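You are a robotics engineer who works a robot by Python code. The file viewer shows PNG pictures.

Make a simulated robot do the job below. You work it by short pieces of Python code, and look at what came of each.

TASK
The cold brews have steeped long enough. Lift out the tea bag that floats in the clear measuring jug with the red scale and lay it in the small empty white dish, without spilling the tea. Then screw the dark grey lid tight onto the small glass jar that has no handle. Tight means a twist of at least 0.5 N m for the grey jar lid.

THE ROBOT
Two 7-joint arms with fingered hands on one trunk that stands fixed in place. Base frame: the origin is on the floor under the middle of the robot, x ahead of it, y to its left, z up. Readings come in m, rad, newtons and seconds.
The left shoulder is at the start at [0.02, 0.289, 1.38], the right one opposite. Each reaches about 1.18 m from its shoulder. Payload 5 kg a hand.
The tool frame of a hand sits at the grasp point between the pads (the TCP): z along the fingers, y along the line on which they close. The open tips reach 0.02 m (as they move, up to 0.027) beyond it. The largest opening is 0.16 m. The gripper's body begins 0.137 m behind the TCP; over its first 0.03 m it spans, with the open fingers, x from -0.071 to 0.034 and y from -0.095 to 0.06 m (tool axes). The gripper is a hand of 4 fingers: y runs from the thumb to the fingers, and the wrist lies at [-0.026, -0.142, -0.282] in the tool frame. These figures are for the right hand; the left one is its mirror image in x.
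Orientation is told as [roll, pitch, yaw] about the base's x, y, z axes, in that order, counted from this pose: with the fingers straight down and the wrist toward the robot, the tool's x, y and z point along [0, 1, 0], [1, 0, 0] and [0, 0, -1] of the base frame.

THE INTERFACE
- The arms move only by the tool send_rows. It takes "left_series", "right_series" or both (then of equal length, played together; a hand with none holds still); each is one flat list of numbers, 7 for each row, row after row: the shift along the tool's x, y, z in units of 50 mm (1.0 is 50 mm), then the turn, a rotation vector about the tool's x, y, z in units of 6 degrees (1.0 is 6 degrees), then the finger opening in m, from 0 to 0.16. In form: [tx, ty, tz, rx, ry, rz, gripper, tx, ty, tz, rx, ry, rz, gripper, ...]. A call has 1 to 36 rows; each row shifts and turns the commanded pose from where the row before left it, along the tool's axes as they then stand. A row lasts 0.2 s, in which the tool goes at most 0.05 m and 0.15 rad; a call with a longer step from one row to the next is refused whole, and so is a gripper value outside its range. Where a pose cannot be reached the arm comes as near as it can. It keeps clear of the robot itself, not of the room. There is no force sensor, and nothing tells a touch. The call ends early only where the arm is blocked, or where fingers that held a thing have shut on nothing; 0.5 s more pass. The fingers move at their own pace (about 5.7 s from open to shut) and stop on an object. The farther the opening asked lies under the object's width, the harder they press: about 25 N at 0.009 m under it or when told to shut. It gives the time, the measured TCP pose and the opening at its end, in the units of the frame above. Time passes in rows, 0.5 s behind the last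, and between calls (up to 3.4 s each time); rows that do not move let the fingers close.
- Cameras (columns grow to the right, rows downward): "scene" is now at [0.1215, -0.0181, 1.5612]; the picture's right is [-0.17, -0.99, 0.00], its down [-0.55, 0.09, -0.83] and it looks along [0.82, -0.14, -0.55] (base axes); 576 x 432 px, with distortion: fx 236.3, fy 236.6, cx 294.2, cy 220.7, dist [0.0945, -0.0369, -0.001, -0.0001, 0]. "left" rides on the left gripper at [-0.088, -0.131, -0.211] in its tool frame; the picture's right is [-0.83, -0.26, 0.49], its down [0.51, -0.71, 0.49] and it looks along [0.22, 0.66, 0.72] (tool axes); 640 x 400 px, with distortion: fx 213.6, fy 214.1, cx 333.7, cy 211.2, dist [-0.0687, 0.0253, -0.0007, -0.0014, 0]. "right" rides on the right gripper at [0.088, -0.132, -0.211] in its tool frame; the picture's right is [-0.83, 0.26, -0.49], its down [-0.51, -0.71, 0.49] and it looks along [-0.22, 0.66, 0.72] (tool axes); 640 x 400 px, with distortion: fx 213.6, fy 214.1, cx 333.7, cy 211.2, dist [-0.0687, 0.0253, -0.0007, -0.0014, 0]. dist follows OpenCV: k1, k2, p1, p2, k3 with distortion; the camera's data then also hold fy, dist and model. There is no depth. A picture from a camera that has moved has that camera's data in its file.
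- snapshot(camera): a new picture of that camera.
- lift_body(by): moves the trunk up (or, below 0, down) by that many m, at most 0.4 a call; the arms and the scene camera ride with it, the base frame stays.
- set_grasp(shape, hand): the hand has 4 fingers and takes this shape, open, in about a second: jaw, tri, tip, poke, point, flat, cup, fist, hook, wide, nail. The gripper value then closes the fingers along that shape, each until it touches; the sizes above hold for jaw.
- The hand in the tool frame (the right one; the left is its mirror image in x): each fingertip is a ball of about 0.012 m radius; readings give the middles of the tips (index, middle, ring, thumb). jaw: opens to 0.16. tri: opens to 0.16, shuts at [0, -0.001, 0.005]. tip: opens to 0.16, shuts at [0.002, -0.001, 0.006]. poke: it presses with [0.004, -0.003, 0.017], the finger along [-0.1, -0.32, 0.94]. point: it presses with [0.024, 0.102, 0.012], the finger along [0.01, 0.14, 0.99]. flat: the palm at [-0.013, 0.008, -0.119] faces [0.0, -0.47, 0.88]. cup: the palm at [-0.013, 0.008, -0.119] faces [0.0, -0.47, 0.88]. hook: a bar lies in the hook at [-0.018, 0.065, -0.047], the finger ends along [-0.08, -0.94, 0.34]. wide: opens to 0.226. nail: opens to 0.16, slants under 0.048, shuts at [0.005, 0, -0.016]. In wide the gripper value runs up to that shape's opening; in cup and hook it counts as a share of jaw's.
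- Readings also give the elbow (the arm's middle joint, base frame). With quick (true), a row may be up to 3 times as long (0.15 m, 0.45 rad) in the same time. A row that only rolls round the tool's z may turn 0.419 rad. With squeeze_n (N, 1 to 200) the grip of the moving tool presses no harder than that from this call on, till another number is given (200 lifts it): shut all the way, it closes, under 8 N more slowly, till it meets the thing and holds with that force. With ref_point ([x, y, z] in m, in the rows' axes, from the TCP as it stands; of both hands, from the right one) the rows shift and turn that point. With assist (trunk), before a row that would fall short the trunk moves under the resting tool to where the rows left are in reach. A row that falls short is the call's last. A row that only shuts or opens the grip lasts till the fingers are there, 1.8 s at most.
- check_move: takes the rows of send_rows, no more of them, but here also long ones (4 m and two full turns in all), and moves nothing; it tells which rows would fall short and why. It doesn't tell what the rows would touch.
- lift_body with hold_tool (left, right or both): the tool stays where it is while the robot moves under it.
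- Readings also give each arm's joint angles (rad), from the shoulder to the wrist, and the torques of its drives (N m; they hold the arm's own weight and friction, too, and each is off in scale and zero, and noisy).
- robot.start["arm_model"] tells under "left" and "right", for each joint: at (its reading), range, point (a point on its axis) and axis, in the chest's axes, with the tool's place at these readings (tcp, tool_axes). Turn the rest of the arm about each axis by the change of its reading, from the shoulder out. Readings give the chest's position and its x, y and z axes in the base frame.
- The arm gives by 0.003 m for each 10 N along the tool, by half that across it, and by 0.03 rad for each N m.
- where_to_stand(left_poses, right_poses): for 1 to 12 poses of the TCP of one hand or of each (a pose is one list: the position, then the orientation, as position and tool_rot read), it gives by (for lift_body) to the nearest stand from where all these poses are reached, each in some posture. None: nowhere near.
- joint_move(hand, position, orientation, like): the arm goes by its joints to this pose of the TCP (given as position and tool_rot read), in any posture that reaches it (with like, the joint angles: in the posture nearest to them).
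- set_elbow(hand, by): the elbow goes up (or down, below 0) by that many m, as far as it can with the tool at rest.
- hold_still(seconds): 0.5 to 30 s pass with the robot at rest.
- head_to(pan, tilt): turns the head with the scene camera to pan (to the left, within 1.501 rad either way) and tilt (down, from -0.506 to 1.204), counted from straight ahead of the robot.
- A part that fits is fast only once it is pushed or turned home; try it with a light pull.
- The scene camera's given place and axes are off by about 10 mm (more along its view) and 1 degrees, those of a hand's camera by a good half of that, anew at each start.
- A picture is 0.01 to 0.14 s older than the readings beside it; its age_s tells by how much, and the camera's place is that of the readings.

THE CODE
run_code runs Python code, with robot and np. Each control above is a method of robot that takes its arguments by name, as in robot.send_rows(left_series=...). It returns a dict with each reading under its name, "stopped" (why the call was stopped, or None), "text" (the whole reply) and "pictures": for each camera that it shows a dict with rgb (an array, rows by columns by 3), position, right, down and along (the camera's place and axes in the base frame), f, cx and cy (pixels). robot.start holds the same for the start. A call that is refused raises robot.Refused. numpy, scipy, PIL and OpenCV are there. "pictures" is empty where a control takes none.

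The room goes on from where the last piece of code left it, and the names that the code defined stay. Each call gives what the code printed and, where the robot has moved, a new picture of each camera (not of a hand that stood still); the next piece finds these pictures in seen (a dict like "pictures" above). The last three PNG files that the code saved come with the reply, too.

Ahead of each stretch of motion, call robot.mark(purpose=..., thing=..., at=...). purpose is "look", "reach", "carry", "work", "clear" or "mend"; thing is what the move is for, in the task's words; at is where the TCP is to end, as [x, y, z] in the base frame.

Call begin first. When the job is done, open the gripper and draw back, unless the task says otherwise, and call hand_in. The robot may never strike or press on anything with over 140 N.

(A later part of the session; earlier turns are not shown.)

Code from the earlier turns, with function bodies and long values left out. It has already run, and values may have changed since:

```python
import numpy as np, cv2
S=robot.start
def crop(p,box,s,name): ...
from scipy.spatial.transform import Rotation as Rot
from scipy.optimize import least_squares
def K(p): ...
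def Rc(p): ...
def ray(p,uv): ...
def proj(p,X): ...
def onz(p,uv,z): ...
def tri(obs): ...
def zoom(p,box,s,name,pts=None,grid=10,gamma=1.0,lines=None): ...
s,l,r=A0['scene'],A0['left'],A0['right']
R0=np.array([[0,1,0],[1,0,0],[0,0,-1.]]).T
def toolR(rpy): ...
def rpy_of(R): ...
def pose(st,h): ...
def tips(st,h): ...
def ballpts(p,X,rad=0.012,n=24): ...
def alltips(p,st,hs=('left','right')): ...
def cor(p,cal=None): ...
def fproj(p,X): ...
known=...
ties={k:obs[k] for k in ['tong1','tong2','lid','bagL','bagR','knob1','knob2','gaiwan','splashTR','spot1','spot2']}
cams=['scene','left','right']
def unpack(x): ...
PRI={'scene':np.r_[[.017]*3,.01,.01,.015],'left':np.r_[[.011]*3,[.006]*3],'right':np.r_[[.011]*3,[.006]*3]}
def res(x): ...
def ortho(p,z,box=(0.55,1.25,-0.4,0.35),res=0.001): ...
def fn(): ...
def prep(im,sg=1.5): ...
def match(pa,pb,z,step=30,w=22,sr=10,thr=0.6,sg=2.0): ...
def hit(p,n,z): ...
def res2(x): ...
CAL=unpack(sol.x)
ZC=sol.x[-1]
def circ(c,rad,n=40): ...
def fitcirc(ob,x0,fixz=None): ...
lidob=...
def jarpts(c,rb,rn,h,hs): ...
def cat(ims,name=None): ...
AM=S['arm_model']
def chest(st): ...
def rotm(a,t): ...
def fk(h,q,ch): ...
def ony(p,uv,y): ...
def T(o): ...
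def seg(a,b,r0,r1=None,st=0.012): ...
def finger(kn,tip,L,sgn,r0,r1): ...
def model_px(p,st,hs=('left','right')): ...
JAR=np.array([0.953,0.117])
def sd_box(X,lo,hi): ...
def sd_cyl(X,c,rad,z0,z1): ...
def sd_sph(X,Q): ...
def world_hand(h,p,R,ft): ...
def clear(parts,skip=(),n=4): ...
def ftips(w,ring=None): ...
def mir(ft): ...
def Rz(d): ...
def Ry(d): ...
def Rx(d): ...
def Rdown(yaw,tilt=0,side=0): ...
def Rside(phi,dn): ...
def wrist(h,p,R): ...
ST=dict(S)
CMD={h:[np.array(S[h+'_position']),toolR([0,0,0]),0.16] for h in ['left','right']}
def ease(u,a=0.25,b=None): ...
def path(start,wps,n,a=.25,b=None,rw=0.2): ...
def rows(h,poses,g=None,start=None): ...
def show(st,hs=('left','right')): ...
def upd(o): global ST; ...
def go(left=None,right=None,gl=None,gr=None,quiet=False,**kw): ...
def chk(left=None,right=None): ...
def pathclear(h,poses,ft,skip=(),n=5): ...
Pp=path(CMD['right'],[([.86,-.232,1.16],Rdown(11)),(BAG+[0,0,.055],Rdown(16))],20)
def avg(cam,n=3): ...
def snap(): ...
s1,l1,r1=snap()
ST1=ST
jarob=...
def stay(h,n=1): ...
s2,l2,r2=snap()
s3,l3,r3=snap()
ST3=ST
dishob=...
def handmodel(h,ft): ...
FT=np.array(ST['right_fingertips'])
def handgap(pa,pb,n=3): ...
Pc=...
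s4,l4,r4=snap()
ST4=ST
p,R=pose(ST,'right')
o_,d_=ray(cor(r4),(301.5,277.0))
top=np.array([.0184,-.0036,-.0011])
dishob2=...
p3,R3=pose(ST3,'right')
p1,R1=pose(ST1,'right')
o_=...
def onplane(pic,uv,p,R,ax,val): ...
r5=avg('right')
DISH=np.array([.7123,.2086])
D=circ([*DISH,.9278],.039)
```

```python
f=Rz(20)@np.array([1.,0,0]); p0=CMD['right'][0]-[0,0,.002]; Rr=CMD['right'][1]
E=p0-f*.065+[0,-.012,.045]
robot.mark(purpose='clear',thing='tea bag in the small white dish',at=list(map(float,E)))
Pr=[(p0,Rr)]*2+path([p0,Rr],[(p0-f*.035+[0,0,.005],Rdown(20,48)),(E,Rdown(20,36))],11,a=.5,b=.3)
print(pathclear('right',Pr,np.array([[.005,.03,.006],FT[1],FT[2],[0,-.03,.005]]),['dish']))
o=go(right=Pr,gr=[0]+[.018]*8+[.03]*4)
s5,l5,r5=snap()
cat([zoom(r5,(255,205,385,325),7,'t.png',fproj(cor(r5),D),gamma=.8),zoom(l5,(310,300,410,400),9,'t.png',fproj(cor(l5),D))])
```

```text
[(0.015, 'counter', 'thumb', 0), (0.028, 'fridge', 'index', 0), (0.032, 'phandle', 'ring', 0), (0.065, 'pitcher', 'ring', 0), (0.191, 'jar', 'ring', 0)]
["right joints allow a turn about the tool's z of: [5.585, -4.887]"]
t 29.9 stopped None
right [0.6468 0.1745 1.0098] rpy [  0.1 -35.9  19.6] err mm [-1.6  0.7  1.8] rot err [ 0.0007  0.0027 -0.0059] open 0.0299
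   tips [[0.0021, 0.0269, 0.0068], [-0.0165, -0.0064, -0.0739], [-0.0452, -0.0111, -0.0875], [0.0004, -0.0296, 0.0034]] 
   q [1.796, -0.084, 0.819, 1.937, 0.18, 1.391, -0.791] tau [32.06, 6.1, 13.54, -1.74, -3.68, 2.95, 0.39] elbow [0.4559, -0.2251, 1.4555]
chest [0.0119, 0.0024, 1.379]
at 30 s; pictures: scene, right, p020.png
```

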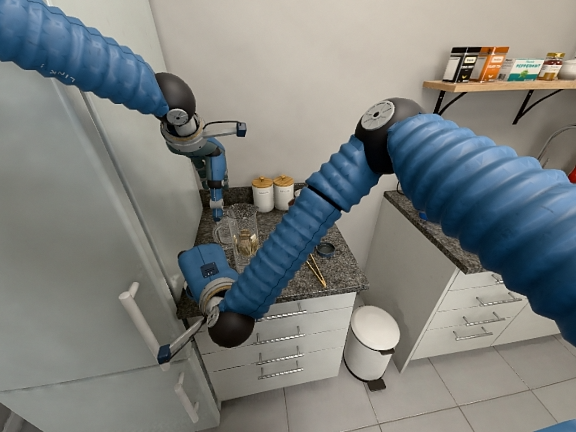

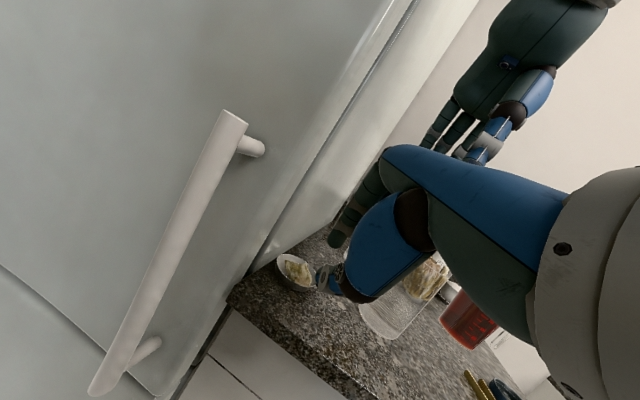

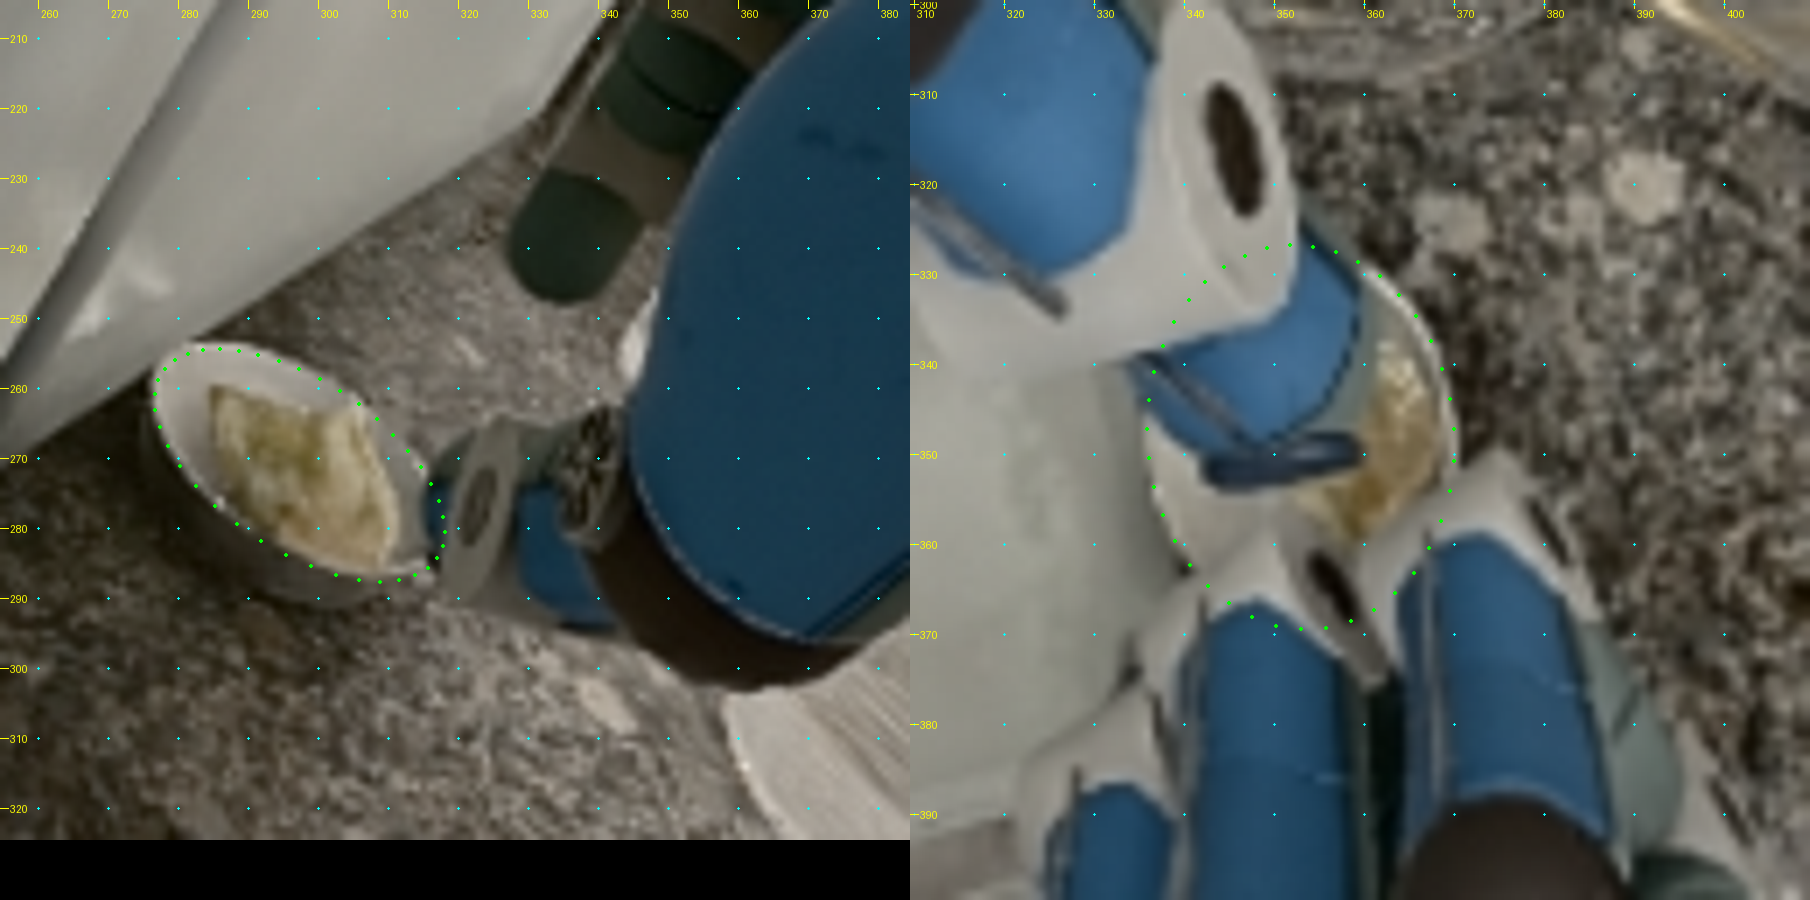

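```python
def handmodel(h,ft):
    ft=np.array(ft,float).copy()
    if h=='left': ft[:,0]*=-1
    W=np.array([-.026,-.142,-.282]);a=np.array([0,.6,.8]);parts={}
    parts['wrist']=np.array([[*W,.05]])
    parts['flange']=seg(W+a*.07,W+a*.095,.046)
    parts['palm']=np.vstack([seg([x0,-.07,-.178],[x1,.04,-.122],.027,.02) for x0,x1 in [(-.005,.019),(-.026,-.018),(-.045,-.059)]])
    parts['cam']=np.vstack([seg([.015,-.11,-.22],[.088,-.14,-.224],.012),[[.091,-.141,-.226,.02]]])
    for i,(nm,x) in enumerate([('index',.021),('middle',-.019),('ring',-.06)]):
        t=ft[i];kn=np.array([x,.045,-.115]);xx=lambda u:x+(t[0]-x)*u
        if t[2]<-.04: pip=np.array([xx(.5),.04,-.055]);dip=np.array([t[0],t[1]+.012,t[2]+.022])
        else: pip=np.array([xx(.5),np.interp(t[1],[.009,.032,.06,.092],[.034,.059,.08,.088]),-.053]);dip=np.array([xx(.85),np.interp(t[1],[.009,.032,.06,.092],[.022,.049,.073,.093]),-.013])
        parts[nm]=np.vstack([seg(kn,pip,.016,.015),seg(pip,dip,.015,.014,.008),seg(dip,t,.014,.012,.006)])
    t=ft[3];ip=[0,-np.interp(-t[1],[.016,.034,.06,.093],[.028,.049,.073,.095]),-.023];mc=[.004,-np.interp(-t[1],[.016,.034,.06,.093],[.049,.064,.078,.08]),-.077]
    parts['thumb']=np.vstack([seg([.01,-.05,-.15],mc,.024,.021),seg(mc,ip,.015,.016,.008),seg(ip,t,.016,.0125,.006)])
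    if h=='left':
        for k in parts: parts[k][:,0]*=-1
    return parts
def chestm(dz=0): return np.array([.0185,0,1.378+dz]),rotm([0,1,0],0.0)@np.array(S['chest axes']).T@rotm([0,1,0],.006)
def iktrack(h,q,poses,ch,kn=0.0):
    q=np.array(q,float);rg=np.array(AM[h]['range']);out=[]
    for p,R in poses:
        for it in range(12):
            pp,RR,Pj,Ax=fk(h,q,ch);e=np.r_[p-pp,Rot.from_matrix(R@RR.T).as_rotvec()*.3]
            if np.linalg.norm(e)<2e-4 and it>0:break
            J=np.vstack([np.cross(Ax,pp-Pj).T,Ax.T*.3]);Ji=J.T@np.linalg.inv(J@J.T+1e-4*np.eye(6))
            g=np.maximum(0,.35-(q-rg[:,0]))-np.maximum(0,.35-(rg[:,1]-q))
            q=np.clip(q+Ji@e+(np.eye(7)-Ji@J)@g*(.5 if it==0 else 0),rg[:,0],rg[:,1])
        out.append((q.copy(),np.linalg.norm(e),Pj))
    return out
o1=iktrack('right',S['right_joint angles'],Pp,chestm());print(o1[-1][0],ST1['right_joint angles'],o1[-1][2][3],ST1['right_elbow'])
o1=iktrack('right',ST3['right_joint angles'],Pc,chestm());print(o1[-1][0],ST4['right_joint angles'],o1[-1][2][3],ST4['right_elbow'])
LID=np.array([.8065,-.2682])
def tri_ft(w): 
    y=w/2+.012; return np.array([[.015,y,.006],[-.015,y,.006],[-.045,-.011,-.085],[0,-y,.004]])
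for yaw in [-50,-35,-20,0]:
    print(yaw,clear(world_hand('right',np.r_[LID,.928],Rdown(yaw),tri_ft(.10))))
lidob2=lidob
cat([zoom(r3,(205,350,290,400),10,'t.png',fproj(cor(r3),np.vstack([circ([*LID,.926],.0364),circ([*LID,ZC],.0364)]))),zoom(r5,(455,360,535,400),12,'t.png',fproj(cor(r5),np.vstack([circ([*LID,.926],.0364),circ([*LID,ZC],.0364)])),gamma=.6)])
LL=np.vstack([circ([*LID,.926],.0364),circ([*LID,ZC],.0364)])
cat([zoom(l,(515,175,580,230),10,'t.png',fproj(cor(l),LL),gamma=.7),zoom(r,(283,195,323,235),15,'t.png',fproj(cor(r),LL),gamma=.7),zoom(s,(310,235,340,265),20,'t.png',fproj(cor(s),LL),gamma=.7)])
```

```text
[ 1.9669  0.1407  0.3941  0.8371 -0.3633 -0.5524 -0.1338] [1.99, 0.131, 0.361, 0.867, -0.325, -0.536, -0.138] [ 0.4519 -0.3379  1.5184] [0.4403, -0.3368, 1.5322]
[ 1.7049 -0.1876  0.7046  1.7509  0.0306  1.4574 -0.6792] [1.726, -0.202, 0.696, 1.765, 0.054, 1.464, -0.66] [ 0.4635 -0.183   1.4083] [0.454, -0.1766, 1.4188]
-50 [(-0.007, 'tongs', 'thumb'), (0.001, 'counter', 'index'), (0.057, 'jug', 'palm'), (0.062, 'pitcher', 'cam')]
-35 [(-0.001, 'tongs', 'thumb'), (0.001, 'counter', 'index'), (0.044, 'jug', 'index'), (0.078, 'pitcher', 'cam')]
-20 [(0.001, 'counter', 'index'), (0.013, 'tongs', 'thumb'), (0.025, 'jug', 'index'), (0.113, 'pitcher', 'cam')]
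0 [(0.001, 'counter', 'index'), (0.008, 'jug', 'index'), (0.034, 'tongs', 'thumb'), (0.17, 'pitcher', 'cam')]
at 30 s; pictures: p021.png, p022.png
```

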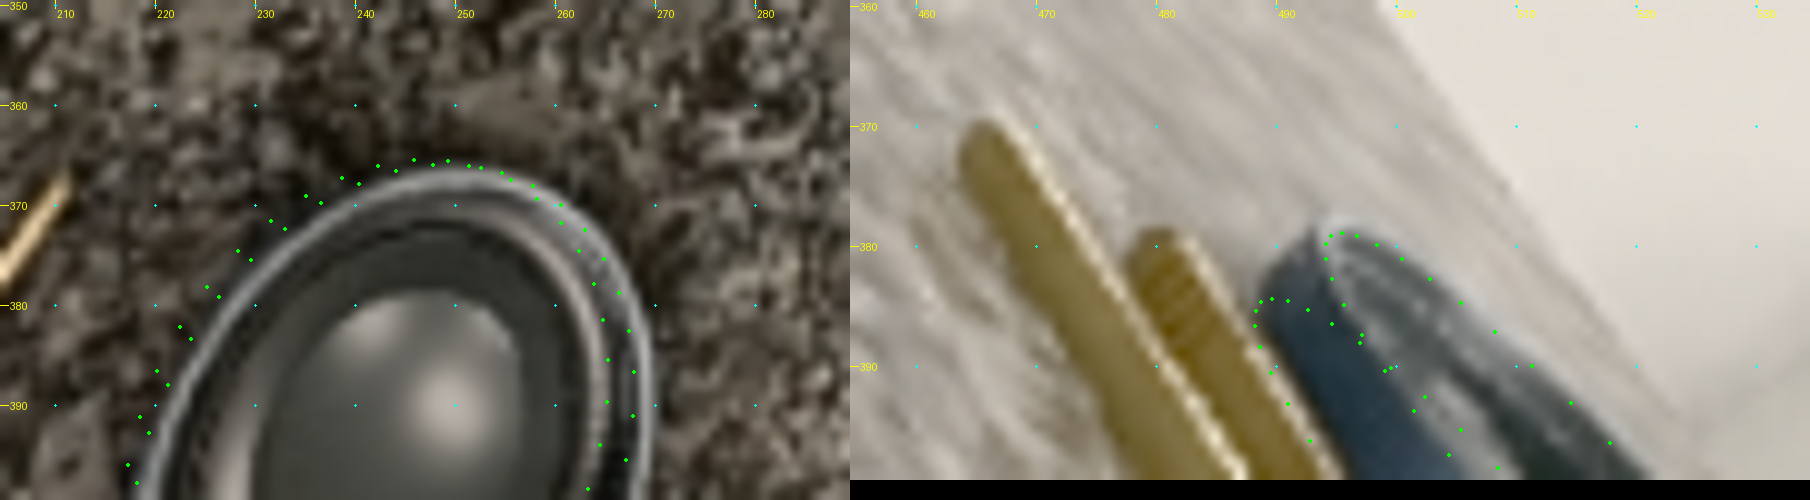

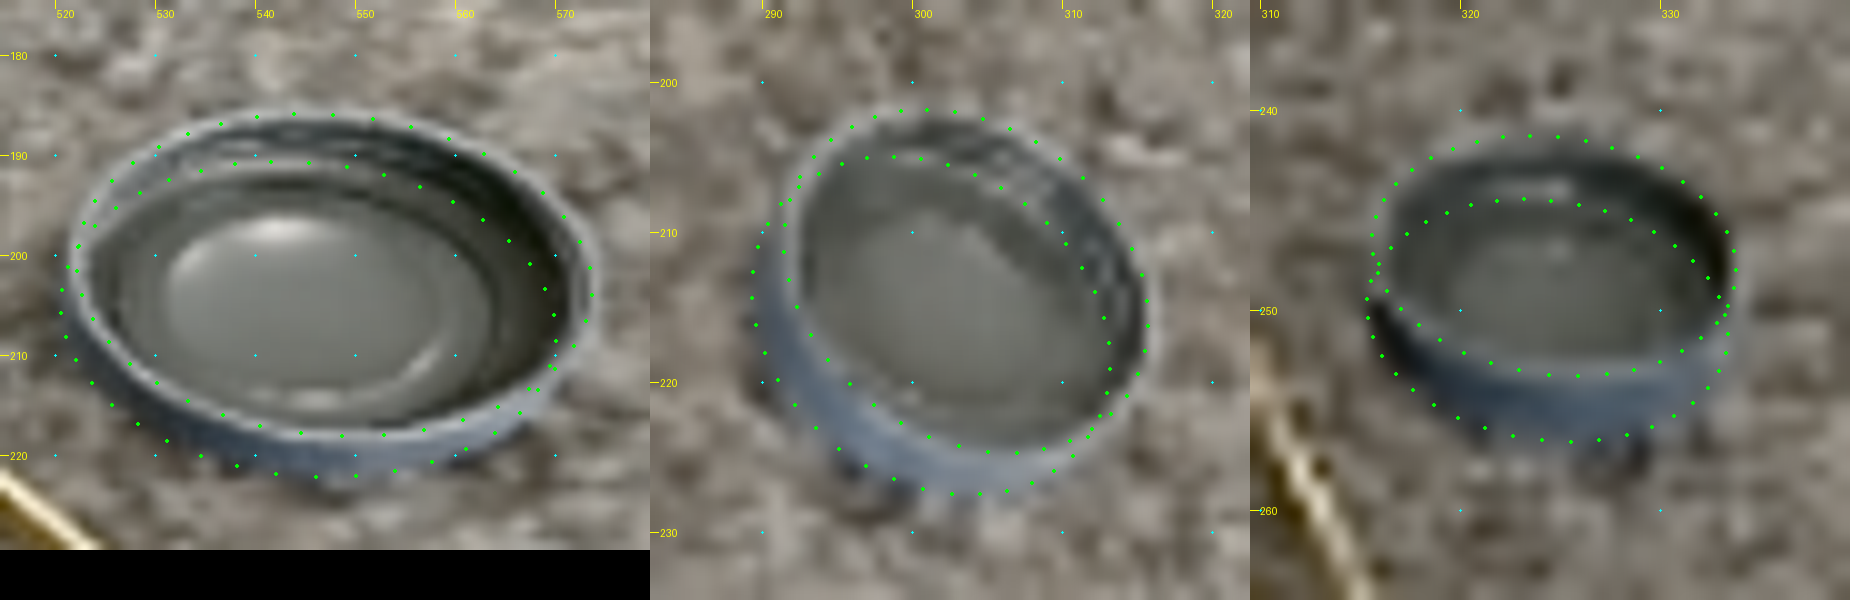

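```python
def armparts(Pj):
    return {'upper':seg(Pj[1],Pj[3],.065,.06,.03),'fore':seg(Pj[3],Pj[5],.055,.042,.03)}
def simarm(h,q,poses,ft,dz=0,skip=(),verbose=True,name=''):
    tr=iktrack(h,q,poses,chestm(dz));best={};bodies=[]
    for i,((p,R),(qq,e,Pj)) in enumerate(zip(poses,tr)):
        parts={**world_hand(h,p,R,ft),**armparts(Pj)};bodies.append(parts)
        for d,en,nm in clear(parts,skip,20):
            if en not in best or d<best[en][0]:best[en]=(d,en,nm,i)
    Q=np.array([q]+[t[0] for t in tr]);rg=np.array(AM[h]['range']);mg=np.minimum(Q-rg[:,0],rg[:,1]-Q).min(0)
    if verbose: print(name,h,'maxerr %.4f'%max(t[1] for t in tr),'q',Q[-1].round(2),'margin',mg.round(2),'dq',np.abs(np.diff(Q,axis=0)).max().round(2),'elbow',tr[-1][2][3].round(2),'\n    ',sorted(best.values())[:4])
    return Q[-1],bodies
def pairgap(ba,bb):
    n=max(len(ba),len(bb));return min((handgap(ba[min(i,len(ba)-1)],bb[min(i,len(bb)-1)],1)[0],i) for i in range(n))
qR=ST['right_joint angles'];qL=ST['left_joint angles']
P1=path(CMD['right'],[([.60,.05,1.03],Rdown(10,28)),([.66,-.17,1.03],Rdown(-5,10)),(np.r_[LID,.975],Rdown(-15))],22)
qR1,b=simarm('right',qR,P1,tri_ft(.10),name='tolid')
for H,phi,up in [([.68,-.22,1.2],90,20),([.68,-.2,1.2],80,30),([.66,-.2,1.2],90,35),([.66,-.2,1.2],90,0)]:
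    H=np.array(H);RR=Rside(phi,-up);n=RR[:,2];print(H,phi,up)
    P2=path([np.r_[LID,.928],Rdown(-15)],[(np.r_[LID,.98],Rdown(-15)),([.74,-.28,1.1],Rz(-8)@Rx(45)@R0),(H,RR)],26)
    qR2,bR=simarm('right',qR1,P2,tri_ft(.074),name='present')
    for sg in (1,):
        RL=np.c_[np.cross(-sg*RR[:,0],-n),-sg*RR[:,0],-n]
        PL=path(CMD['left'],[(H+n*.08,RL),(H+n*.012,RL)],26)
        qL2,bL=simarm('left',qL,PL,mir(tri_ft(.10)),name='take')
        print('   gap',pairgap(bR[-1:],bL[-3:]))
```

```text
tolid right maxerr 0.0001 q [ 1.97  0.47  0.66  1.61  1.11  0.75 -1.43] margin [0.88 0.32 1.71 0.25 1.76 0.51 1.57] dq 0.1 elbow [ 0.42 -0.47  1.51] 
     [(0.019, 'jug', 'index', 21), (0.043, 'pitcher', 'middle', 6), (0.047, 'fridge', 'index', 0), (0.047, 'phandle', 'middle', 1)]
[ 0.68 -0.22  1.2 ] 90 20
present right maxerr 0.0002 q [ 1.74  0.9   0.56  1.7   1.42 -1.17 -1.25] margin [0.71 0.86 1.88 0.68 1.44 0.84 1.34] dq 0.26 elbow [ 0.32 -0.63  1.4 ] 
     [(0.005, 'counter', 'index', 0), (0.022, 'tongs', 'thumb', 0), (0.024, 'jug', 'index', 0), (0.126, 'pitcher', 'cam', 0)]
take left maxerr 0.0002 q [ 2.05  0.17  1.01  1.46  2.53  0.74 -0.75] margin [0.62 0.57 1.55 0.88 0.26 1.03 1.15] dq 0.09 elbow [0.43 0.33 1.56] 
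     [(-0.019, 'fridge', 'fore', 11), (-0.004, 'pitcher', 'middle', 12), (0.028, 'phandle', 'middle', 8), (0.16, 'jar', 'middle', 0)]
   gap ((0.034, 'middle', 'index'), 1)
[ 0.68 -0.2   1.2 ] 80 30
present right maxerr 0.0002 q [ 1.55  0.89  0.74  1.79  1.64 -1.27 -1.48] margin [0.73 0.86 1.83 0.68 1.23 0.73 1.32] dq 0.28 elbow [ 0.33 -0.62  1.34] 
     [(0.005, 'counter', 'index', 0), (0.022, 'tongs', 'thumb', 0), (0.024, 'jug', 'index', 0), (0.126, 'pitcher', 'cam', 0)]
take left maxerr 0.0002 q [ 2.06  0.09  1.02  1.29  2.53  1.01 -0.92] margin [0.62 0.49 1.55 0.88 0.27 0.88 1.14] dq 0.08 elbow [0.43 0.3  1.57] 
     [(-0.006, 'fridge', 'fore', 11), (0.011, 'pitcher', 'middle', 14), (0.044, 'phandle', 'middle', 9), (0.16, 'jar', 'middle', 0)]
   gap ((0.034, 'middle', 'index'), 0)
[ 0.66 -0.2   1.2 ] 90 35
present right maxerr 0.0002 q [ 1.55  0.83  0.67  1.69  1.51 -1.38 -1.26] margin [0.7  0.86 1.88 0.68 1.35 0.62 1.33] dq 0.3 elbow [ 0.35 -0.6   1.34] 
     [(0.006, 'counter', 'index', 0), (0.022, 'tongs', 'thumb', 0), (0.024, 'jug', 'index', 0), (0.126, 'pitcher', 'cam', 0)]
take left maxerr 0.0002 q [ 2.18  0.04  0.94  1.42  2.53  0.93 -0.65] margin [0.62 0.44 1.63 0.88 0.28 0.97 1.15] dq 0.09 elbow [0.41 0.28 1.62] 
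     [(0.022, 'pitcher', 'middle', 10), (0.03, 'fridge', 'fore', 0), (0.047, 'phandle', 'middle', 7), (0.16, 'jar', 'middle', 0)]
   gap ((0.034, 'middle', 'index'), 0)
[ 0.66 -0.2   1.2 ] 90 0
present right maxerr 0.0001 q [ 2.03  0.98  0.43  1.88  1.35 -0.81 -1.38] margin [0.7  0.86 1.88 0.64 1.5  1.2  1.35] dq 0.21 elbow [ 0.28 -0.65  1.47] 
     [(0.005, 'counter', 'index', 0), (0.022, 'tongs', 'thumb', 0), (0.024, 'jug', 'index', 0), (0.126, 'pitcher', 'cam', 0)]
take left maxerr 0.0002 q [ 1.82  0.41  1.16  1.64  2.54  0.49 -0.96] margin [0.62 0.64 1.4  0.81 0.21 1.08 1.12] dq 0.1 elbow [0.44 0.44 1.47] 
     [(-0.071, 'fridge', 'fore', 10), (-0.03, 'pitcher', 'index', 11), (-0.001, 'phandle', 'middle', 9), (0.159, 'jar', 'middle', 0)]
   gap ((0.034, 'middle', 'index'), 1)
at 30 s; pictures: none, as the robot has not moved
```

```python
def RLof(RR): n=RR[:,2]; return np.c_[np.cross(-RR[:,0],-n),-RR[:,0],-n]
H=np.array([.665,-.21,1.2]);RR=Rside(85,-40);n=RR[:,2];RL=RLof(RR)
P2=path([np.r_[LID,.928],Rdown(-15)],[(np.r_[LID,.98],Rdown(-15)),([.73,-.29,1.11],Rz(-8)@Rx(55)@R0),(H,RR)],30)
qR2,bR=simarm('right',qR1,P2,tri_ft(.074),name='present')
PL=path(CMD['left'],[([.72,-.02,1.25],Rdown(25,-10)),(H+n*.08,RL),(H+n*.012,RL)],30)
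qL2,bL=simarm('left',qL,PL,mir(tri_ft(.10)),name='take');print(pairgap(bR,bL))
DZ=-.17;dz=np.array([0,0,DZ])
RJ=Rside(95,30);aJ=Rz(95)@np.array([1.,0,0]);GJ=np.r_[JAR,.965]
SC=np.array([.675,-.13])
# part: right backs off, left rises
Ps=path([H,RR],[(H-n*.05,RR),([.74,-.2,1.22],Rside(88,15))],16)
qR3,bR=simarm('right',qR2,Ps,tri_ft(.1),name='part')
WL=np.array([.60,.02,1.33])
PLs=path([H+n*.012,RL],[(H+n*.07,RL),(WL,Rdown(80))],16)
qL3,bL=simarm('left',qL2,PLs,mir(tri_ft(.074)),name='part');print(pairgap(bR,bL))
PJ=path([Ps[-1][0]+dz,Ps[-1][1]],[([.86,-.08,1.06],Rside(88,28)),(GJ-aJ*.08+[0,0,.04],RJ),(GJ,RJ)],26)
qR4,bR=simarm('right',qR3,PJ,tri_ft(.11),DZ,name='tojar');_,bLw=simarm('left',qL3,[(WL+dz,Rdown(80))],mir(tri_ft(.074)),DZ);print(pairgap(bR,bLw))
for phi in [50,70,95]:
  PB=path([GJ,RJ],[(GJ+[0,0,.025],RJ),([.93,-.0,1.03],Rside(88,30)),([.83,-.115,1.01],Rside(75,30)),(np.r_[SC,.99],Rside(phi,30)),(np.r_[SC,.965],Rside(phi,30))],30)
  qR5,bR=simarm('right',qR4,PB,tri_ft(.076),DZ,['jar'],name='bring');print(pairgap(bR,bLw))
  PS=path([WL+dz,Rdown(80)],[(np.r_[SC,1.09],Rdown(85)),(np.r_[SC,1.039],Rdown(85))],10)+[(np.r_[SC,1.039],Rdown(y)) for y in range(85,-140,-10)]
  qL5,bL=simarm('left',qL3,PS,mir(tri_ft(.076)),DZ,['jar'],name='screw')
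  print([(y,handgap(bR[-1],b,1)[0],clear(b,['jar'],1)[0]) for y,b in list(zip(range(85,-140,-10),bL[10:]))[::2]])
```

```text
present right maxerr 0.0001 q [ 1.47  0.83  0.75  1.7   1.58 -1.44 -1.31] margin [0.73 0.86 1.81 0.69 1.28 0.57 1.35] dq 0.26 elbow [ 0.34 -0.6   1.32] 
     [(0.005, 'counter', 'index', 0), (0.022, 'tongs', 'thumb', 0), (0.024, 'jug', 'index', 0), (0.126, 'pitcher', 'cam', 0)]
take left maxerr 0.0002 q [ 2.16 -0.04  0.95  1.28  2.52  1.07 -0.73] margin [0.59 0.36 1.62 0.88 0.28 0.75 1.15] dq 0.08 elbow [0.41 0.24 1.61] 
     [(0.032, 'fridge', 'fore', 0), (0.032, 'pitcher', 'thumb', 0), (0.055, 'phandle', 'thumb', 0), (0.161, 'jar', 'middle', 0)]
((0.034, 'middle', 'index'), 29)
part right maxerr 0.0002 q [ 2.18  0.85  0.4   1.77  1.31 -0.57 -1.27] margin [0.78 1.23 1.81 0.75 1.28 0.51 1.68] dq 0.13 elbow [ 0.3  -0.62  1.53] 
     [(0.071, 'counter', 'flange', 3), (0.13, 'tongs', 'palm', 2), (0.156, 'jug', 'middle', 11), (0.178, 'pitcher', 'middle', 14)]
part left maxerr 0.0001 q [ 2.54 -0.16  0.83  1.41  2.31  1.68 -0.77] margin [0.43 0.24 1.61 1.1  0.34 0.33 2.21] dq 0.06 elbow [0.3  0.19 1.72] 
     [(0.085, 'fridge', 'fore', 4), (0.088, 'pitcher', 'index', 4), (0.16, 'phandle', 'index', 5), (0.233, 'jug', 'index', 0)]
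((0.034, 'middle', 'index'), 0)
tojar right maxerr 0.0001 q [ 1.76 -0.04  0.38  0.75  1.19 -0.56 -0.65] margin [0.78 0.36 2.08 0.71 1.47 1.36 1.72] dq 0.11 elbow [ 0.47 -0.26  1.26] 
     [(-0.03, 'jug', 'palm', 16), (0.016, 'jar', 'thumb', 22), (0.023, 'counter', 'ring', 25), (0.031, 'pitcher', 'cam', 25)]
 left maxerr 0.0000 q [ 2.53 -0.15  0.84  1.41  2.31  1.68 -0.76] margin [0.43 0.24 1.72 1.1  0.55 0.32 2.24] dq 0.01 elbow [0.3  0.2  1.55] 
     [(0.085, 'pitcher', 'index', 0), (0.115, 'phandle', 'index', 0), (0.154, 'fridge', 'middle', 0), (0.233, 'counter', 'index', 0)]
((0.102, 'fore', 'thumb'), 25)
bring right maxerr 0.0915 q [ 2.36 -0.4  -0.07  2.37  2.86 -1.2  -1.54] margin [0.53 0.   1.88 0.13 0.   0.81 0.84] dq 0.33 elbow [ 0.34 -0.12  1.48] 
     [(-0.041, 'jug', 'ring', 12), (0.013, 'tongs', 'ring', 29), (0.023, 'counter', 'ring', 29), (0.032, 'pitcher', 'cam', 0)]
((0.054, 'upper', 'fore'), 29)
screw left maxerr 0.5116 q [ 1.23  0.02  2.29  1.25  1.49  2.01 -3.  ] margin [0.43 0.   0.27 0.41 0.55 0.   0.  ] dq 0.8 elbow [0.44 0.11 1.24] 
     [(0.009, 'fridge', 'fore', 26), (0.045, 'pitcher', 'index', 3), (0.092, 'phandle', 'fore', 31), (0.102, 'tongs', 'index', 20)]
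[(85, (0.009, 'index', 'thumb'), (0.056, 'pitcher', 'index')), (65, (0.01, 'palm', 'thumb'), (0.057, 'pitcher', 'index')), (45, (0.016, 'palm', 'thumb'), (0.055, 'pitcher', 'middle')), (25, (0.022, 'thumb', 'thumb'), (0.058, 'pitcher', 'ring')), (5, (0.021, 'thumb', 'thumb'), (0.053, 'pitcher', 'palm')), (-15, (0.022, 'index', 'index'), (0.057, 'pitcher', 'palm')), (-35, (0.014, 'index', 'index'), (0.068, 'fridge', 'fore')), (-55, (0.008, 'index', 'index'), (0.039, 'fridge', 'fore')), (-75, (0.003, 'index', 'index'), (0.009, 'fridge', 'fore')), (-95, (0.005, 'index', 'middle'), (0.023, 'fridge', 'fore')), (-115, (0.003, 'index', 'middle'), (0.051, 'pitcher', 'thumb')), (-135, (-0.014, 'upper', 'fore'), (0.054, 'pitcher', 'thumb'))]
bring right maxerr 0.0001 q [ 2.32  0.39  0.14  2.22  2.58 -0.88 -2.2 ] margin [0.58 0.36 1.88 0.27 0.27 1.13 0.8 ] dq 0.33 elbow [ 0.36 -0.45  1.46] 
     [(-0.04, 'jug', 'ring', 12), (0.013, 'tongs', 'ring', 29), (0.023, 'counter', 'ring', 29), (0.032, 'pitcher', 'cam', 0)]
((0.098, 'fore', 'thumb'), 3)
screw left maxerr 0.5116 q [ 1.23  0.02  2.29  1.25  1.49  2.01 -3.  ] margin [0.43 0.   0.27 0.41 0.55 0.   0.  ] dq 0.8 elbow [0.44 0.11 1.24] 
     [(0.009, 'fridge', 'fore', 26), (0.045, 'pitcher', 'index', 3), (0.092, 'phandle', 'fore', 31), (0.102, 'tongs', 'index', 20)]
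[(85, (0.01, 'palm', 'thumb'), (0.056, 'pitcher', 'index')), (65, (0.016, 'palm', 'thumb'), (0.057, 'pitcher', 'index')), (45, (0.022, 'thumb', 'thumb'), (0.055, 'pitcher', 'middle')), (25, (0.021, 'thumb', 'thumb'), (0.058, 'pitcher', 'ring')), (5, (0.022, 'index', 'index'), (0.053, 'pitcher', 'palm')), (-15, (0.014, 'index', 'index'), (0.057, 'pitcher', 'palm')), (-35, (0.008, 'index', 'index'), (0.068, 'fridge', 'fore')), (-55, (0.003, 'index', 'index'), (0.039, 'fridge', 'fore')), (-75, (0.005, 'index', 'middle'), (0.009, 'fridge', 'fore')), (-95, (0.003, 'index', 'middle'), (0.023, 'fridge', 'fore')), (-115, (0.008, 'palm', 'middle'), (0.051, 'pitcher', 'thumb')), (-135, (0.015, 'thumb', 'index'), (0.054, 'pitcher', 'thumb'))]
bring right maxerr 0.0002 q [ 2.13  0.82  0.48  1.91  1.39 -0.33 -1.6 ] margin [0.75 0.36 1.85 0.58 0.54 1.45 0.99] dq 0.39 elbow [ 0.31 -0.6   1.35] 
     [(-0.039, 'jug', 'palm', 12), (0.013, 'tongs', 'ring', 29), (0.023, 'counter', 'ring', 29), (0.032, 'pitcher', 'cam', 0)]
((0.098, 'fore', 'thumb'), 3)
screw left maxerr 0.5116 q [ 1.23  0.02  2.29  1.25  1.49  2.01 -3.  ] margin [0.43 0.   0.27 0.41 0.55 0.   0.  ] dq 0.8 elbow [0.44 0.11 1.24] 
     [(0.009, 'fridge', 'fore', 26), (0.045, 'pitcher', 'index', 3), (0.092, 'phandle', 'fore', 31), (0.102, 'tongs', 'index', 20)]
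[(85, (0.019, 'palm', 'thumb'), (0.056, 'pitcher', 'index')), (65, (0.022, 'thumb', 'thumb'), (0.057, 'pitcher', 'index')), (45, (0.021, 'thumb', 'thumb'), (0.055, 'pitcher', 'middle')), (25, (0.02, 'index', 'index'), (0.058, 'pitcher', 'ring')), (5, (0.013, 'index', 'index'), (0.053, 'pitcher', 'palm')), (-15, (0.006, 'index', 'index'), (0.057, 'pitcher', 'palm')), (-35, (0.003, 'index', 'index'), (0.068, 'fridge', 'fore')), (-55, (0.004, 'index', 'middle'), (0.039, 'fridge', 'fore')), (-75, (0.005, 'index', 'middle'), (0.009, 'fridge', 'fore')), (-95, (0.01, 'palm', 'middle'), (0.023, 'fridge', 'fore')), (-115, (0.016, 'thumb', 'index'), (0.051, 'pitcher', 'thumb')), (-135, (0.015, 'thumb', 'middle'), (0.054, 'pitcher', 'thumb'))]
at 30 s; pictures: none, as the robot has not moved
```

```python
P1=path(CMD['right'],[([.595,.06,1.03],Rdown(12,28)),([.635,-.15,1.035],Rdown(-3,12)),([.765,-.255,1.0],Rdown(-15))],19,a=.3,b=.35)
print(pathclear('right',P1[:6],np.array([[.005,.045,.006],FT[1],FT[2],[0,-.045,.005]])));print(pathclear('right',P1[6:14],tri_ft(.11)));print(pathclear('right',P1[14:],ftips(.16)))
robot.mark(purpose='reach',thing='dark grey lid',at=[0.8065,-0.268,0.929])
o=go(right=P1,gr=0.13)
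upd(robot.set_grasp(shape='tri',hand='right')); upd(robot.set_grasp(shape='tri',hand='left')); CMD['right'][2]=.16; show(ST)
s6,l6,r6=snap(); ST6=ST
LL=np.vstack([circ([*LID,.926],.0364),circ([*LID,ZC],.0364)])
cat([zoom(r6,(250,180,390,360),6,'t.png',np.vstack([fproj(cor(r6),LL),alltips(cor(r6),ST,['right'])])),zoom(l6,(470,90,640,300),5,'t.png',np.vstack([fproj(cor(l6),LL),alltips(cor(l6),ST,['right'])]))])
zoom(s6,(170,190,290,310),8,fn())
```

```text
[(0.058, 'counter', 'thumb', 0), (0.058, 'fridge', 'index', 0), (0.067, 'phandle', 'ring', 0), (0.068, 'pitcher', 'ring', 0), (0.07, 'dish', 'thumb', 0)]
[(0.045, 'pitcher', 'middle', 0), (0.081, 'tongs', 'thumb', 7), (0.091, 'counter', 'thumb', 7), (0.098, 'phandle', 'index', 0), (0.118, 'jug', 'index', 7)]
[(0.043, 'jug', 'index', 4), (0.065, 'tongs', 'thumb', 4), (0.073, 'counter', 'index', 4), (0.149, 'pitcher', 'cam', 4), (0.23, 'phandle', 'cam', 4)]
["right joints allow a turn about the tool's z of: [2.269, -0.524]"]
t 35.3 stopped None
right [ 0.7622 -0.2546  1.0028] rpy [  0.2   0.  -15.1] err mm [-2.8  0.4  2.8] rot err [ 0.0029 -0.0008 -0.0022] open 0.1316
   tips [[0.0005, 0.0768, 0.0065], [-0.0165, -0.0064, -0.0739], [-0.0452, -0.0111, -0.0875], [-0.0001, -0.0788, 0.0046]] 
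   q [2.065, 0.496, 0.644, 1.78, 1.073, 0.82, -1.333] tau [36.52, -2.8, 13.82, -7.91, -2.3, 0.83, 0.36] elbow [0.3878, -0.4823, 1.5457]
chest [0.0119, -0.0021, 1.3779]
t 37.1 stopped None
left [0.7797 0.0949 1.2018] rpy [0.1 0.1 0.2] err mm [-1.   0.2  0.3] rot err [0.002 0.001 0.003] open 0.1575
   tips [[-0.0148, 0.0904, 0.0055], [0.0146, 0.0919, 0.0064], [0.0442, -0.0103, -0.0828], [-0.0001, -0.0933, 0.0034]] 
   q [2.353, 0.239, 0.682, 1.641, 1.682, 0.714, -1.852] tau [63.22, 0.73, 16.69, -10.91, -1.98, -1.83, 0.27] elbow [0.3534, 0.3716, 1.6695]
right [ 0.7622 -0.2546  1.003 ] rpy [  0.2   0.  -15.2] err mm [-2.8  0.4  3. ] rot err [ 0.0029 -0.0008 -0.0042] open 0.151
   tips [[0.0163, 0.0926, 0.0055], [-0.0156, 0.0918, 0.0057], [-0.0452, -0.0111, -0.0875], [-0.0005, -0.0932, 0.0026]] 
   q [2.065, 0.496, 0.644, 1.78, 1.073, 0.82, -1.333] tau [36.29, -3.02, 13.71, -8.37, -2.52, 0.75, 0.33] elbow [0.3878, -0.4823, 1.5457]
chest [0.0118, -0.0022, 1.3779]
at 38 s; pictures: scene, right, p023.png, p024.png
```

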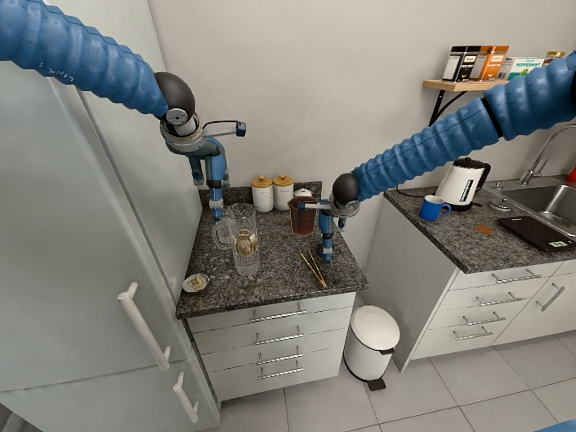

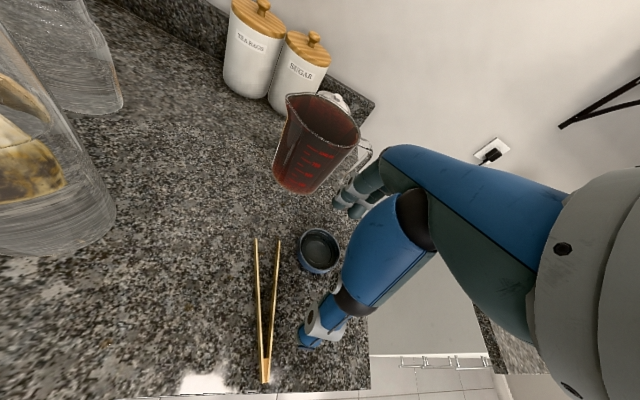

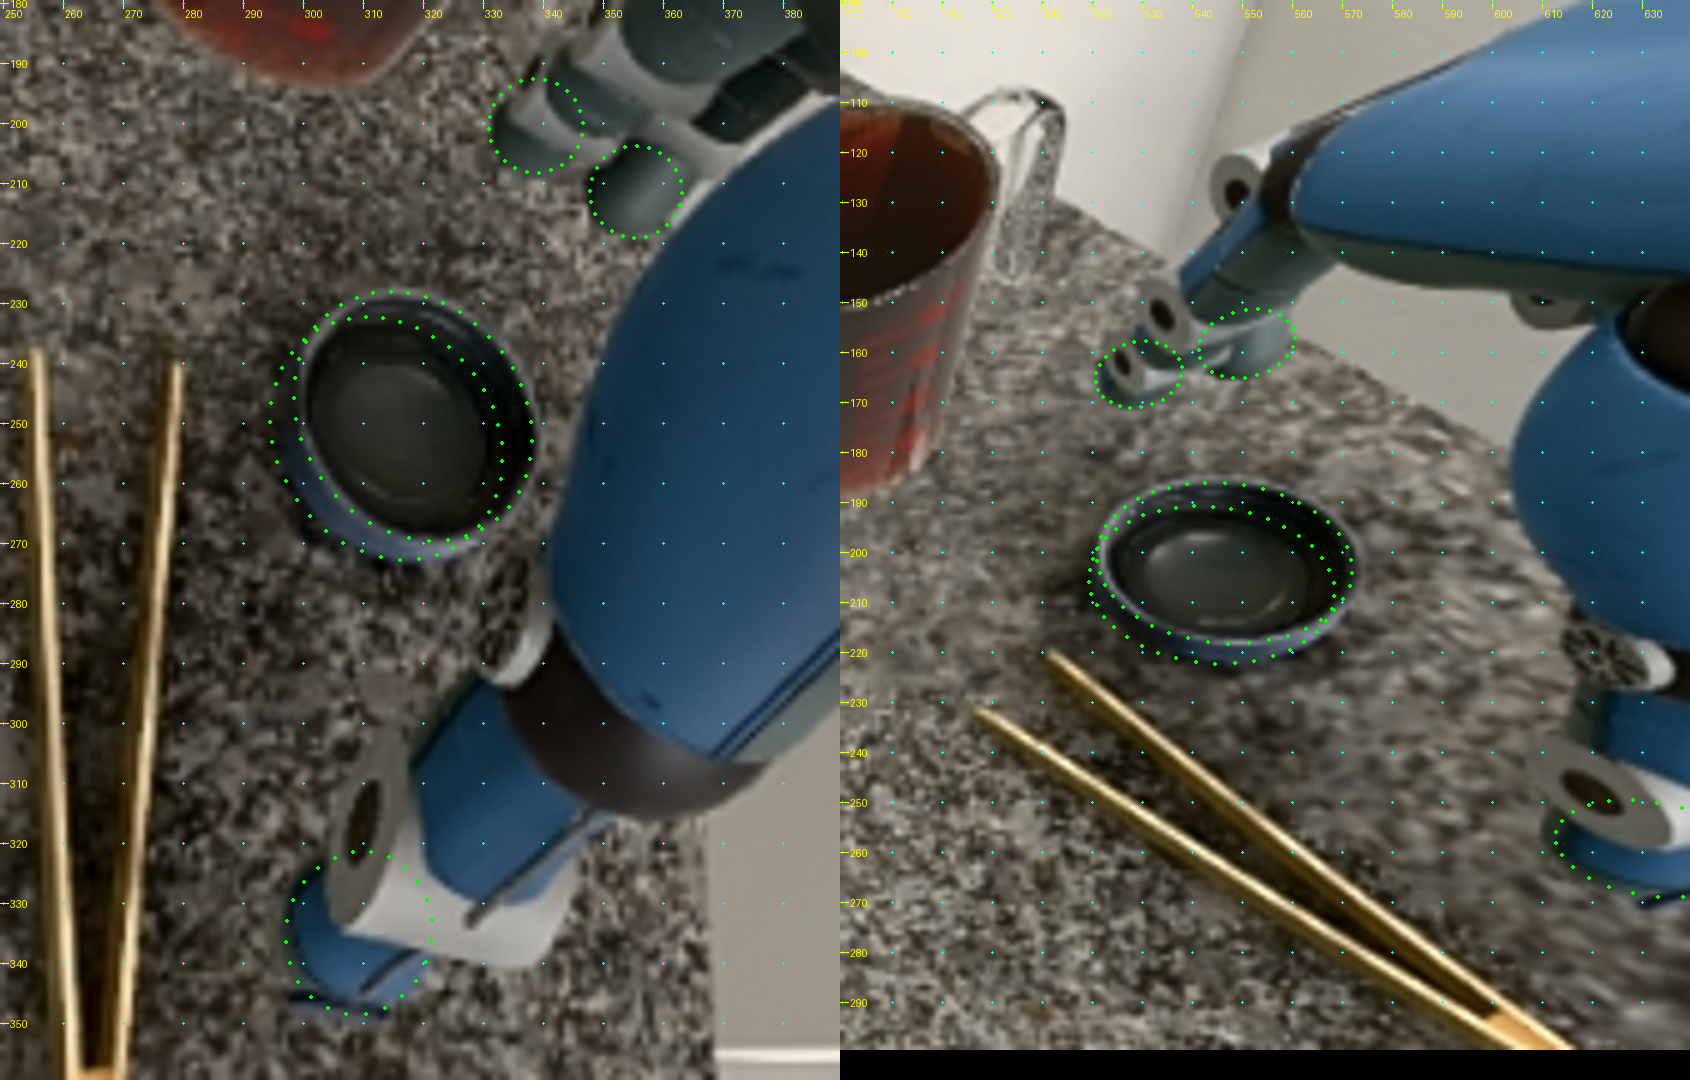

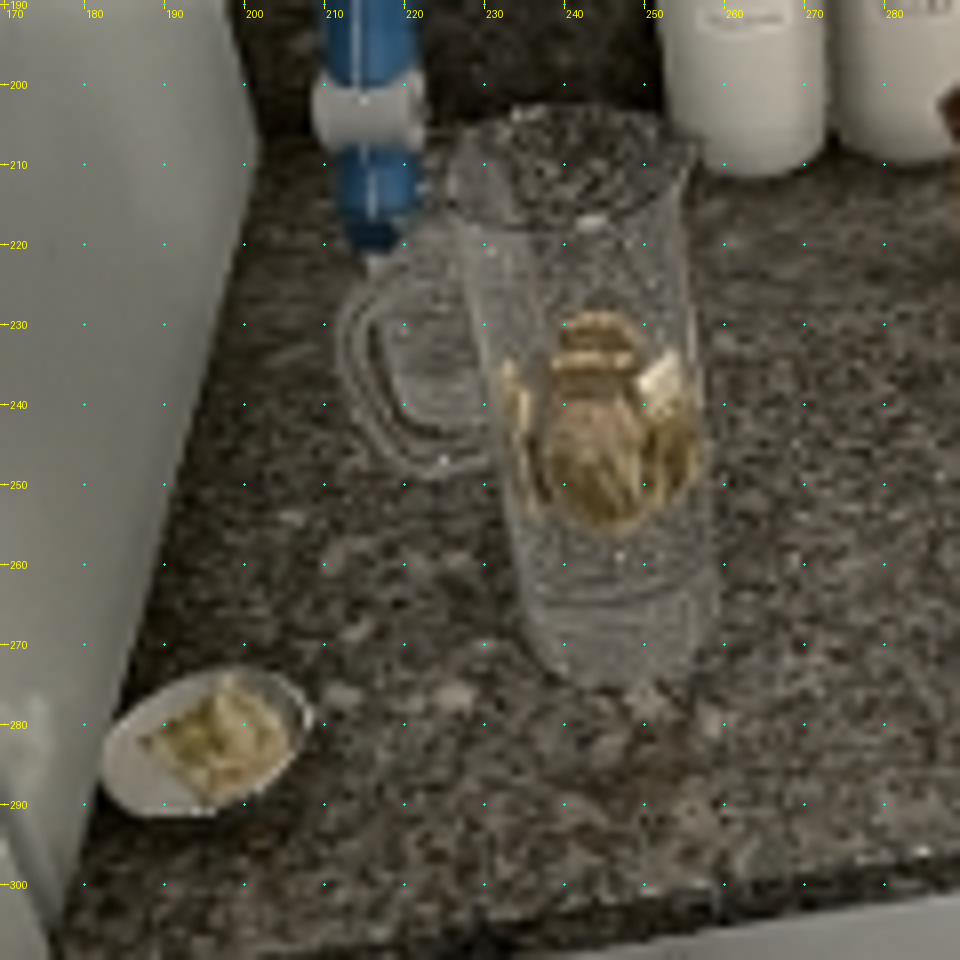

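```python
PICS=[s,l,r,l1,r1,r2,r3,l3,r6,l6,s6,s1]
prs=[(s,l),(s,r),(l,r),(r1,l),(r1,r),(r1,l1),(r2,l),(r2,r1),(r3,l3),(r3,r2),(r6,l6),(r6,r),(r6,r2),(r6,s6),(r6,l),(s1,l1)]
MATCH=[match(a,b,ZC,step=36) for a,b in prs]
T1=tips(ST1,'right');T6=tips(ST6,'right');T3=tips(ST3,'right')
known2=known+[(l1,T1[0],(443.7,103.8),.7),(l1,T1[3],(477,110.3),1.0),(r1,T1[0],(334.7,234.3),.7),(r6,T6[0],(339,201),.8),(r6,T6[1],(355.6,211.5),.8),(l6,T6[0],(529.5,164.4),.7),(l6,T6[1],(550.8,158.2),.8),(l3,T3[0],(459.3,93.6),.8)]
ties2={k:list(v) for k,v in ties.items()}
ties2['tong1'].append((r6,(255.7,238.2)));ties2['tong2'].append((r6,(279.2,240.5)))
def bundle(PICS,MATCH,known,ties,CAL0,z0):
    idx={id(p):i for i,p in enumerate(PICS)};n=len(PICS);RC=[Rc(p) for p in PICS]
    def cs(x):
        cal=unpack(x);out=[]
        for i,p in enumerate(PICS):
            v=cal[p['cam']]+x[19+6*i:25+6*i];q=dict(p);q['position']=p['position']+RC[i]@v[3:];q['right'],q['down'],q['along']=(RC[i]@Rot.from_rotvec(v[:3]).as_matrix()).T;out.append(q)
        return out
    def f(x):
        cal=unpack(x);C=cs(x);out=[cal[c]/PRI[c] for c in cams]+[(x[19:19+6*n].reshape(n,6)/np.r_[[.002]*3,[.0005]*3]).ravel()]
        for p,X,uv,sg in known: out.append((fproj(C[idx[id(p)]],X)[0]-uv)/sg)
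        for i,o in enumerate(ties.values()):
            X=x[19+6*n+3*i:22+6*n+3*i]
            for p,uv in o: out.append((fproj(C[idx[id(p)]],X)[0]-uv)/.6)
        for pa,pb,na,nb in MATCH: out.append(((hit(C[idx[id(pa)]],na,x[18])-hit(C[idx[id(pb)]],nb,x[18]))[:,:2]/.0007).ravel())
        return np.concatenate(out)
    x0=np.r_[np.concatenate([CAL0[c] for c in cams]),z0,np.zeros(6*n),np.concatenate([T(o)[0] for o in ties.values()])]
    so=least_squares(f,x0,x_scale=.01,loss='soft_l1',max_nfev=25);sd=np.sqrt(np.diag(np.linalg.inv(so.jac.T@so.jac)))
    print(unpack(so.x),'z',so.x[18],'+-',sd[18],'\n',sd[:18],'\n',so.x[19:19+6*n].reshape(n,6))
    return unpack(so.x.copy()),so.x[18],cs(so.x)
CAL,ZC,CP=bundle(PICS,MATCH,known2,ties2,CAL,ZC)
lid6=[(r6,[(299,246),(300.5,237.5),(306,230.5),(315,228),(324,230.5),(332,237),(337.5,246),(338.3,255),(335,263.5),(328,269),(320,270.3),(311,267),(303,258.5)])]
print(fitcirc(lidob+lid6,[.8,-.26,.92,.035]),fitcirc(lid6,[.8,-.26,.92,.035],ZC+.0173))
print('jar rim',fitcirc(jarob,[.95,.117,1.04,.03]))
```

```text
{'scene': array([-0.0218,  0.0137,  0.0023, -0.0055,  0.0044, -0.0009]), 'left': array([-0.0161,  0.0146, -0.0014,  0.006 ,  0.0001,  0.0036]), 'right': array([ 0.0027,  0.0057,  0.0039,  0.0036, -0.0004, -0.0103])} z 0.9101378810776489 +- 0.0010208113073074158 
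 [0.0013 0.0019 0.0016 0.0015 0.0008 0.0012 0.0016 0.0016 0.0017 0.0008
 0.0007 0.0009 0.0014 0.0016 0.0016 0.0006 0.0005 0.0009] 
 [[-0.0002  0.0001 -0.0005 -0.0001 -0.      0.0002]
 [ 0.0001  0.0005 -0.0016 -0.0001 -0.0004  0.0004]
 [-0.0009  0.0004  0.0001  0.0003  0.      0.0001]
 [-0.0005  0.0004  0.0006  0.0003  0.0002 -0.0005]
 [-0.0007  0.0005  0.0006 -0.0006 -0.      0.0004]
 [ 0.0007  0.0016 -0.0014  0.0008 -0.0001 -0.0003]
 [ 0.0009 -0.0005  0.0005 -0.0007 -0.0002  0.0002]
 [-0.0007  0.0007  0.0005  0.0001  0.     -0.0005]
 [-0.     -0.0022  0.0001  0.0001  0.0003 -0.0011]
 [ 0.0008 -0.0018  0.0002 -0.0002  0.0001  0.0006]
 [-0.     -0.      0.0006  0.0002  0.0001 -0.    ]
 [-0.      0.0001 -0.     -0.0001 -0.     -0.0001]]
(array([ 0.805 , -0.2667,  0.9286,  0.0362]), np.float64(0.0016560134698669765)) (array([ 0.806 , -0.2675,  0.9274,  0.0364]), np.float64(0.0006723623240121185))
jar rim (array([0.9514, 0.117 , 1.0392, 0.0308]), np.float64(0.005291291659915941))
at 38 s; pictures: none, as the robot has not moved
```

```python
LID=np.array([.8055,-.267]); JAR=np.array([.9514,.117]); JARH=.130
Pd=path(CMD['right'],[([.797,-.2645,.962],Rdown(-15)),([.8078,-.2675,.9285],Rdown(-15))],13,a=.6,b=.5)
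print(pathclear('right',Pd[:6],tri_ft(.14)),pathclear('right',Pd[6:9],tri_ft(.125)),pathclear('right',Pd[9:],tri_ft(.10)))
o=go(right=Pd,gr=0.09,squeeze_n=15)
s7,l7,r7=snap()
LL=np.vstack([circ([*LID,.928],.0364),circ([*LID,ZC],.0364)])
cat([zoom(r7,(280,200,380,330),8,'t.png',np.vstack([fproj(cor(r7),LL),alltips(cor(r7),ST,['right'])])),zoom(l7,(490,140,620,270),7,'t.png',np.vstack([fproj(cor(l7),LL),alltips(cor(l7),ST,['right'])]))])
```

```text
[(0.026, 'jug', 'index', 5), (0.044, 'tongs', 'thumb', 5), (0.048, 'counter', 'index', 5), (0.136, 'pitcher', 'cam', 5), (0.22, 'phandle', 'cam', 5)] [(0.018, 'counter', 'index', 2), (0.019, 'jug', 'index', 2), (0.022, 'tongs', 'thumb', 2), (0.128, 'pitcher', 'cam', 2), (0.212, 'phandle', 'cam', 2)] [(0.0, 'counter', 'index', 3), (0.017, 'tongs', 'thumb', 3), (0.018, 'jug', 'index', 1), (0.125, 'pitcher', 'cam', 1), (0.209, 'phandle', 'cam', 3)]
["right joints allow a turn about the tool's z of: [1.745, -0.524]"]
t 42.8 stopped None
right [ 0.8051 -0.2653  0.9306] rpy [  0.2   0.  -15.2] err mm [-2.7  2.2  2.1] rot err [ 0.0029 -0.0008 -0.0042] open 0.0891
   tips [[0.0148, 0.0576, 0.0064], [-0.0152, 0.0571, 0.006], [-0.0452, -0.0111, -0.0875], [0.0002, -0.0596, 0.0059]] 
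   q [1.908, 0.449, 0.639, 1.593, 1.025, 0.737, -1.342] tau [37.69, -2.19, 13.09, -8.19, -2.12, 0.6, 0.35] elbow [0.4178, -0.4651, 1.4878]
chest [0.0122, -0.0014, 1.379]
at 43 s; pictures: scene, right, p025.png
```

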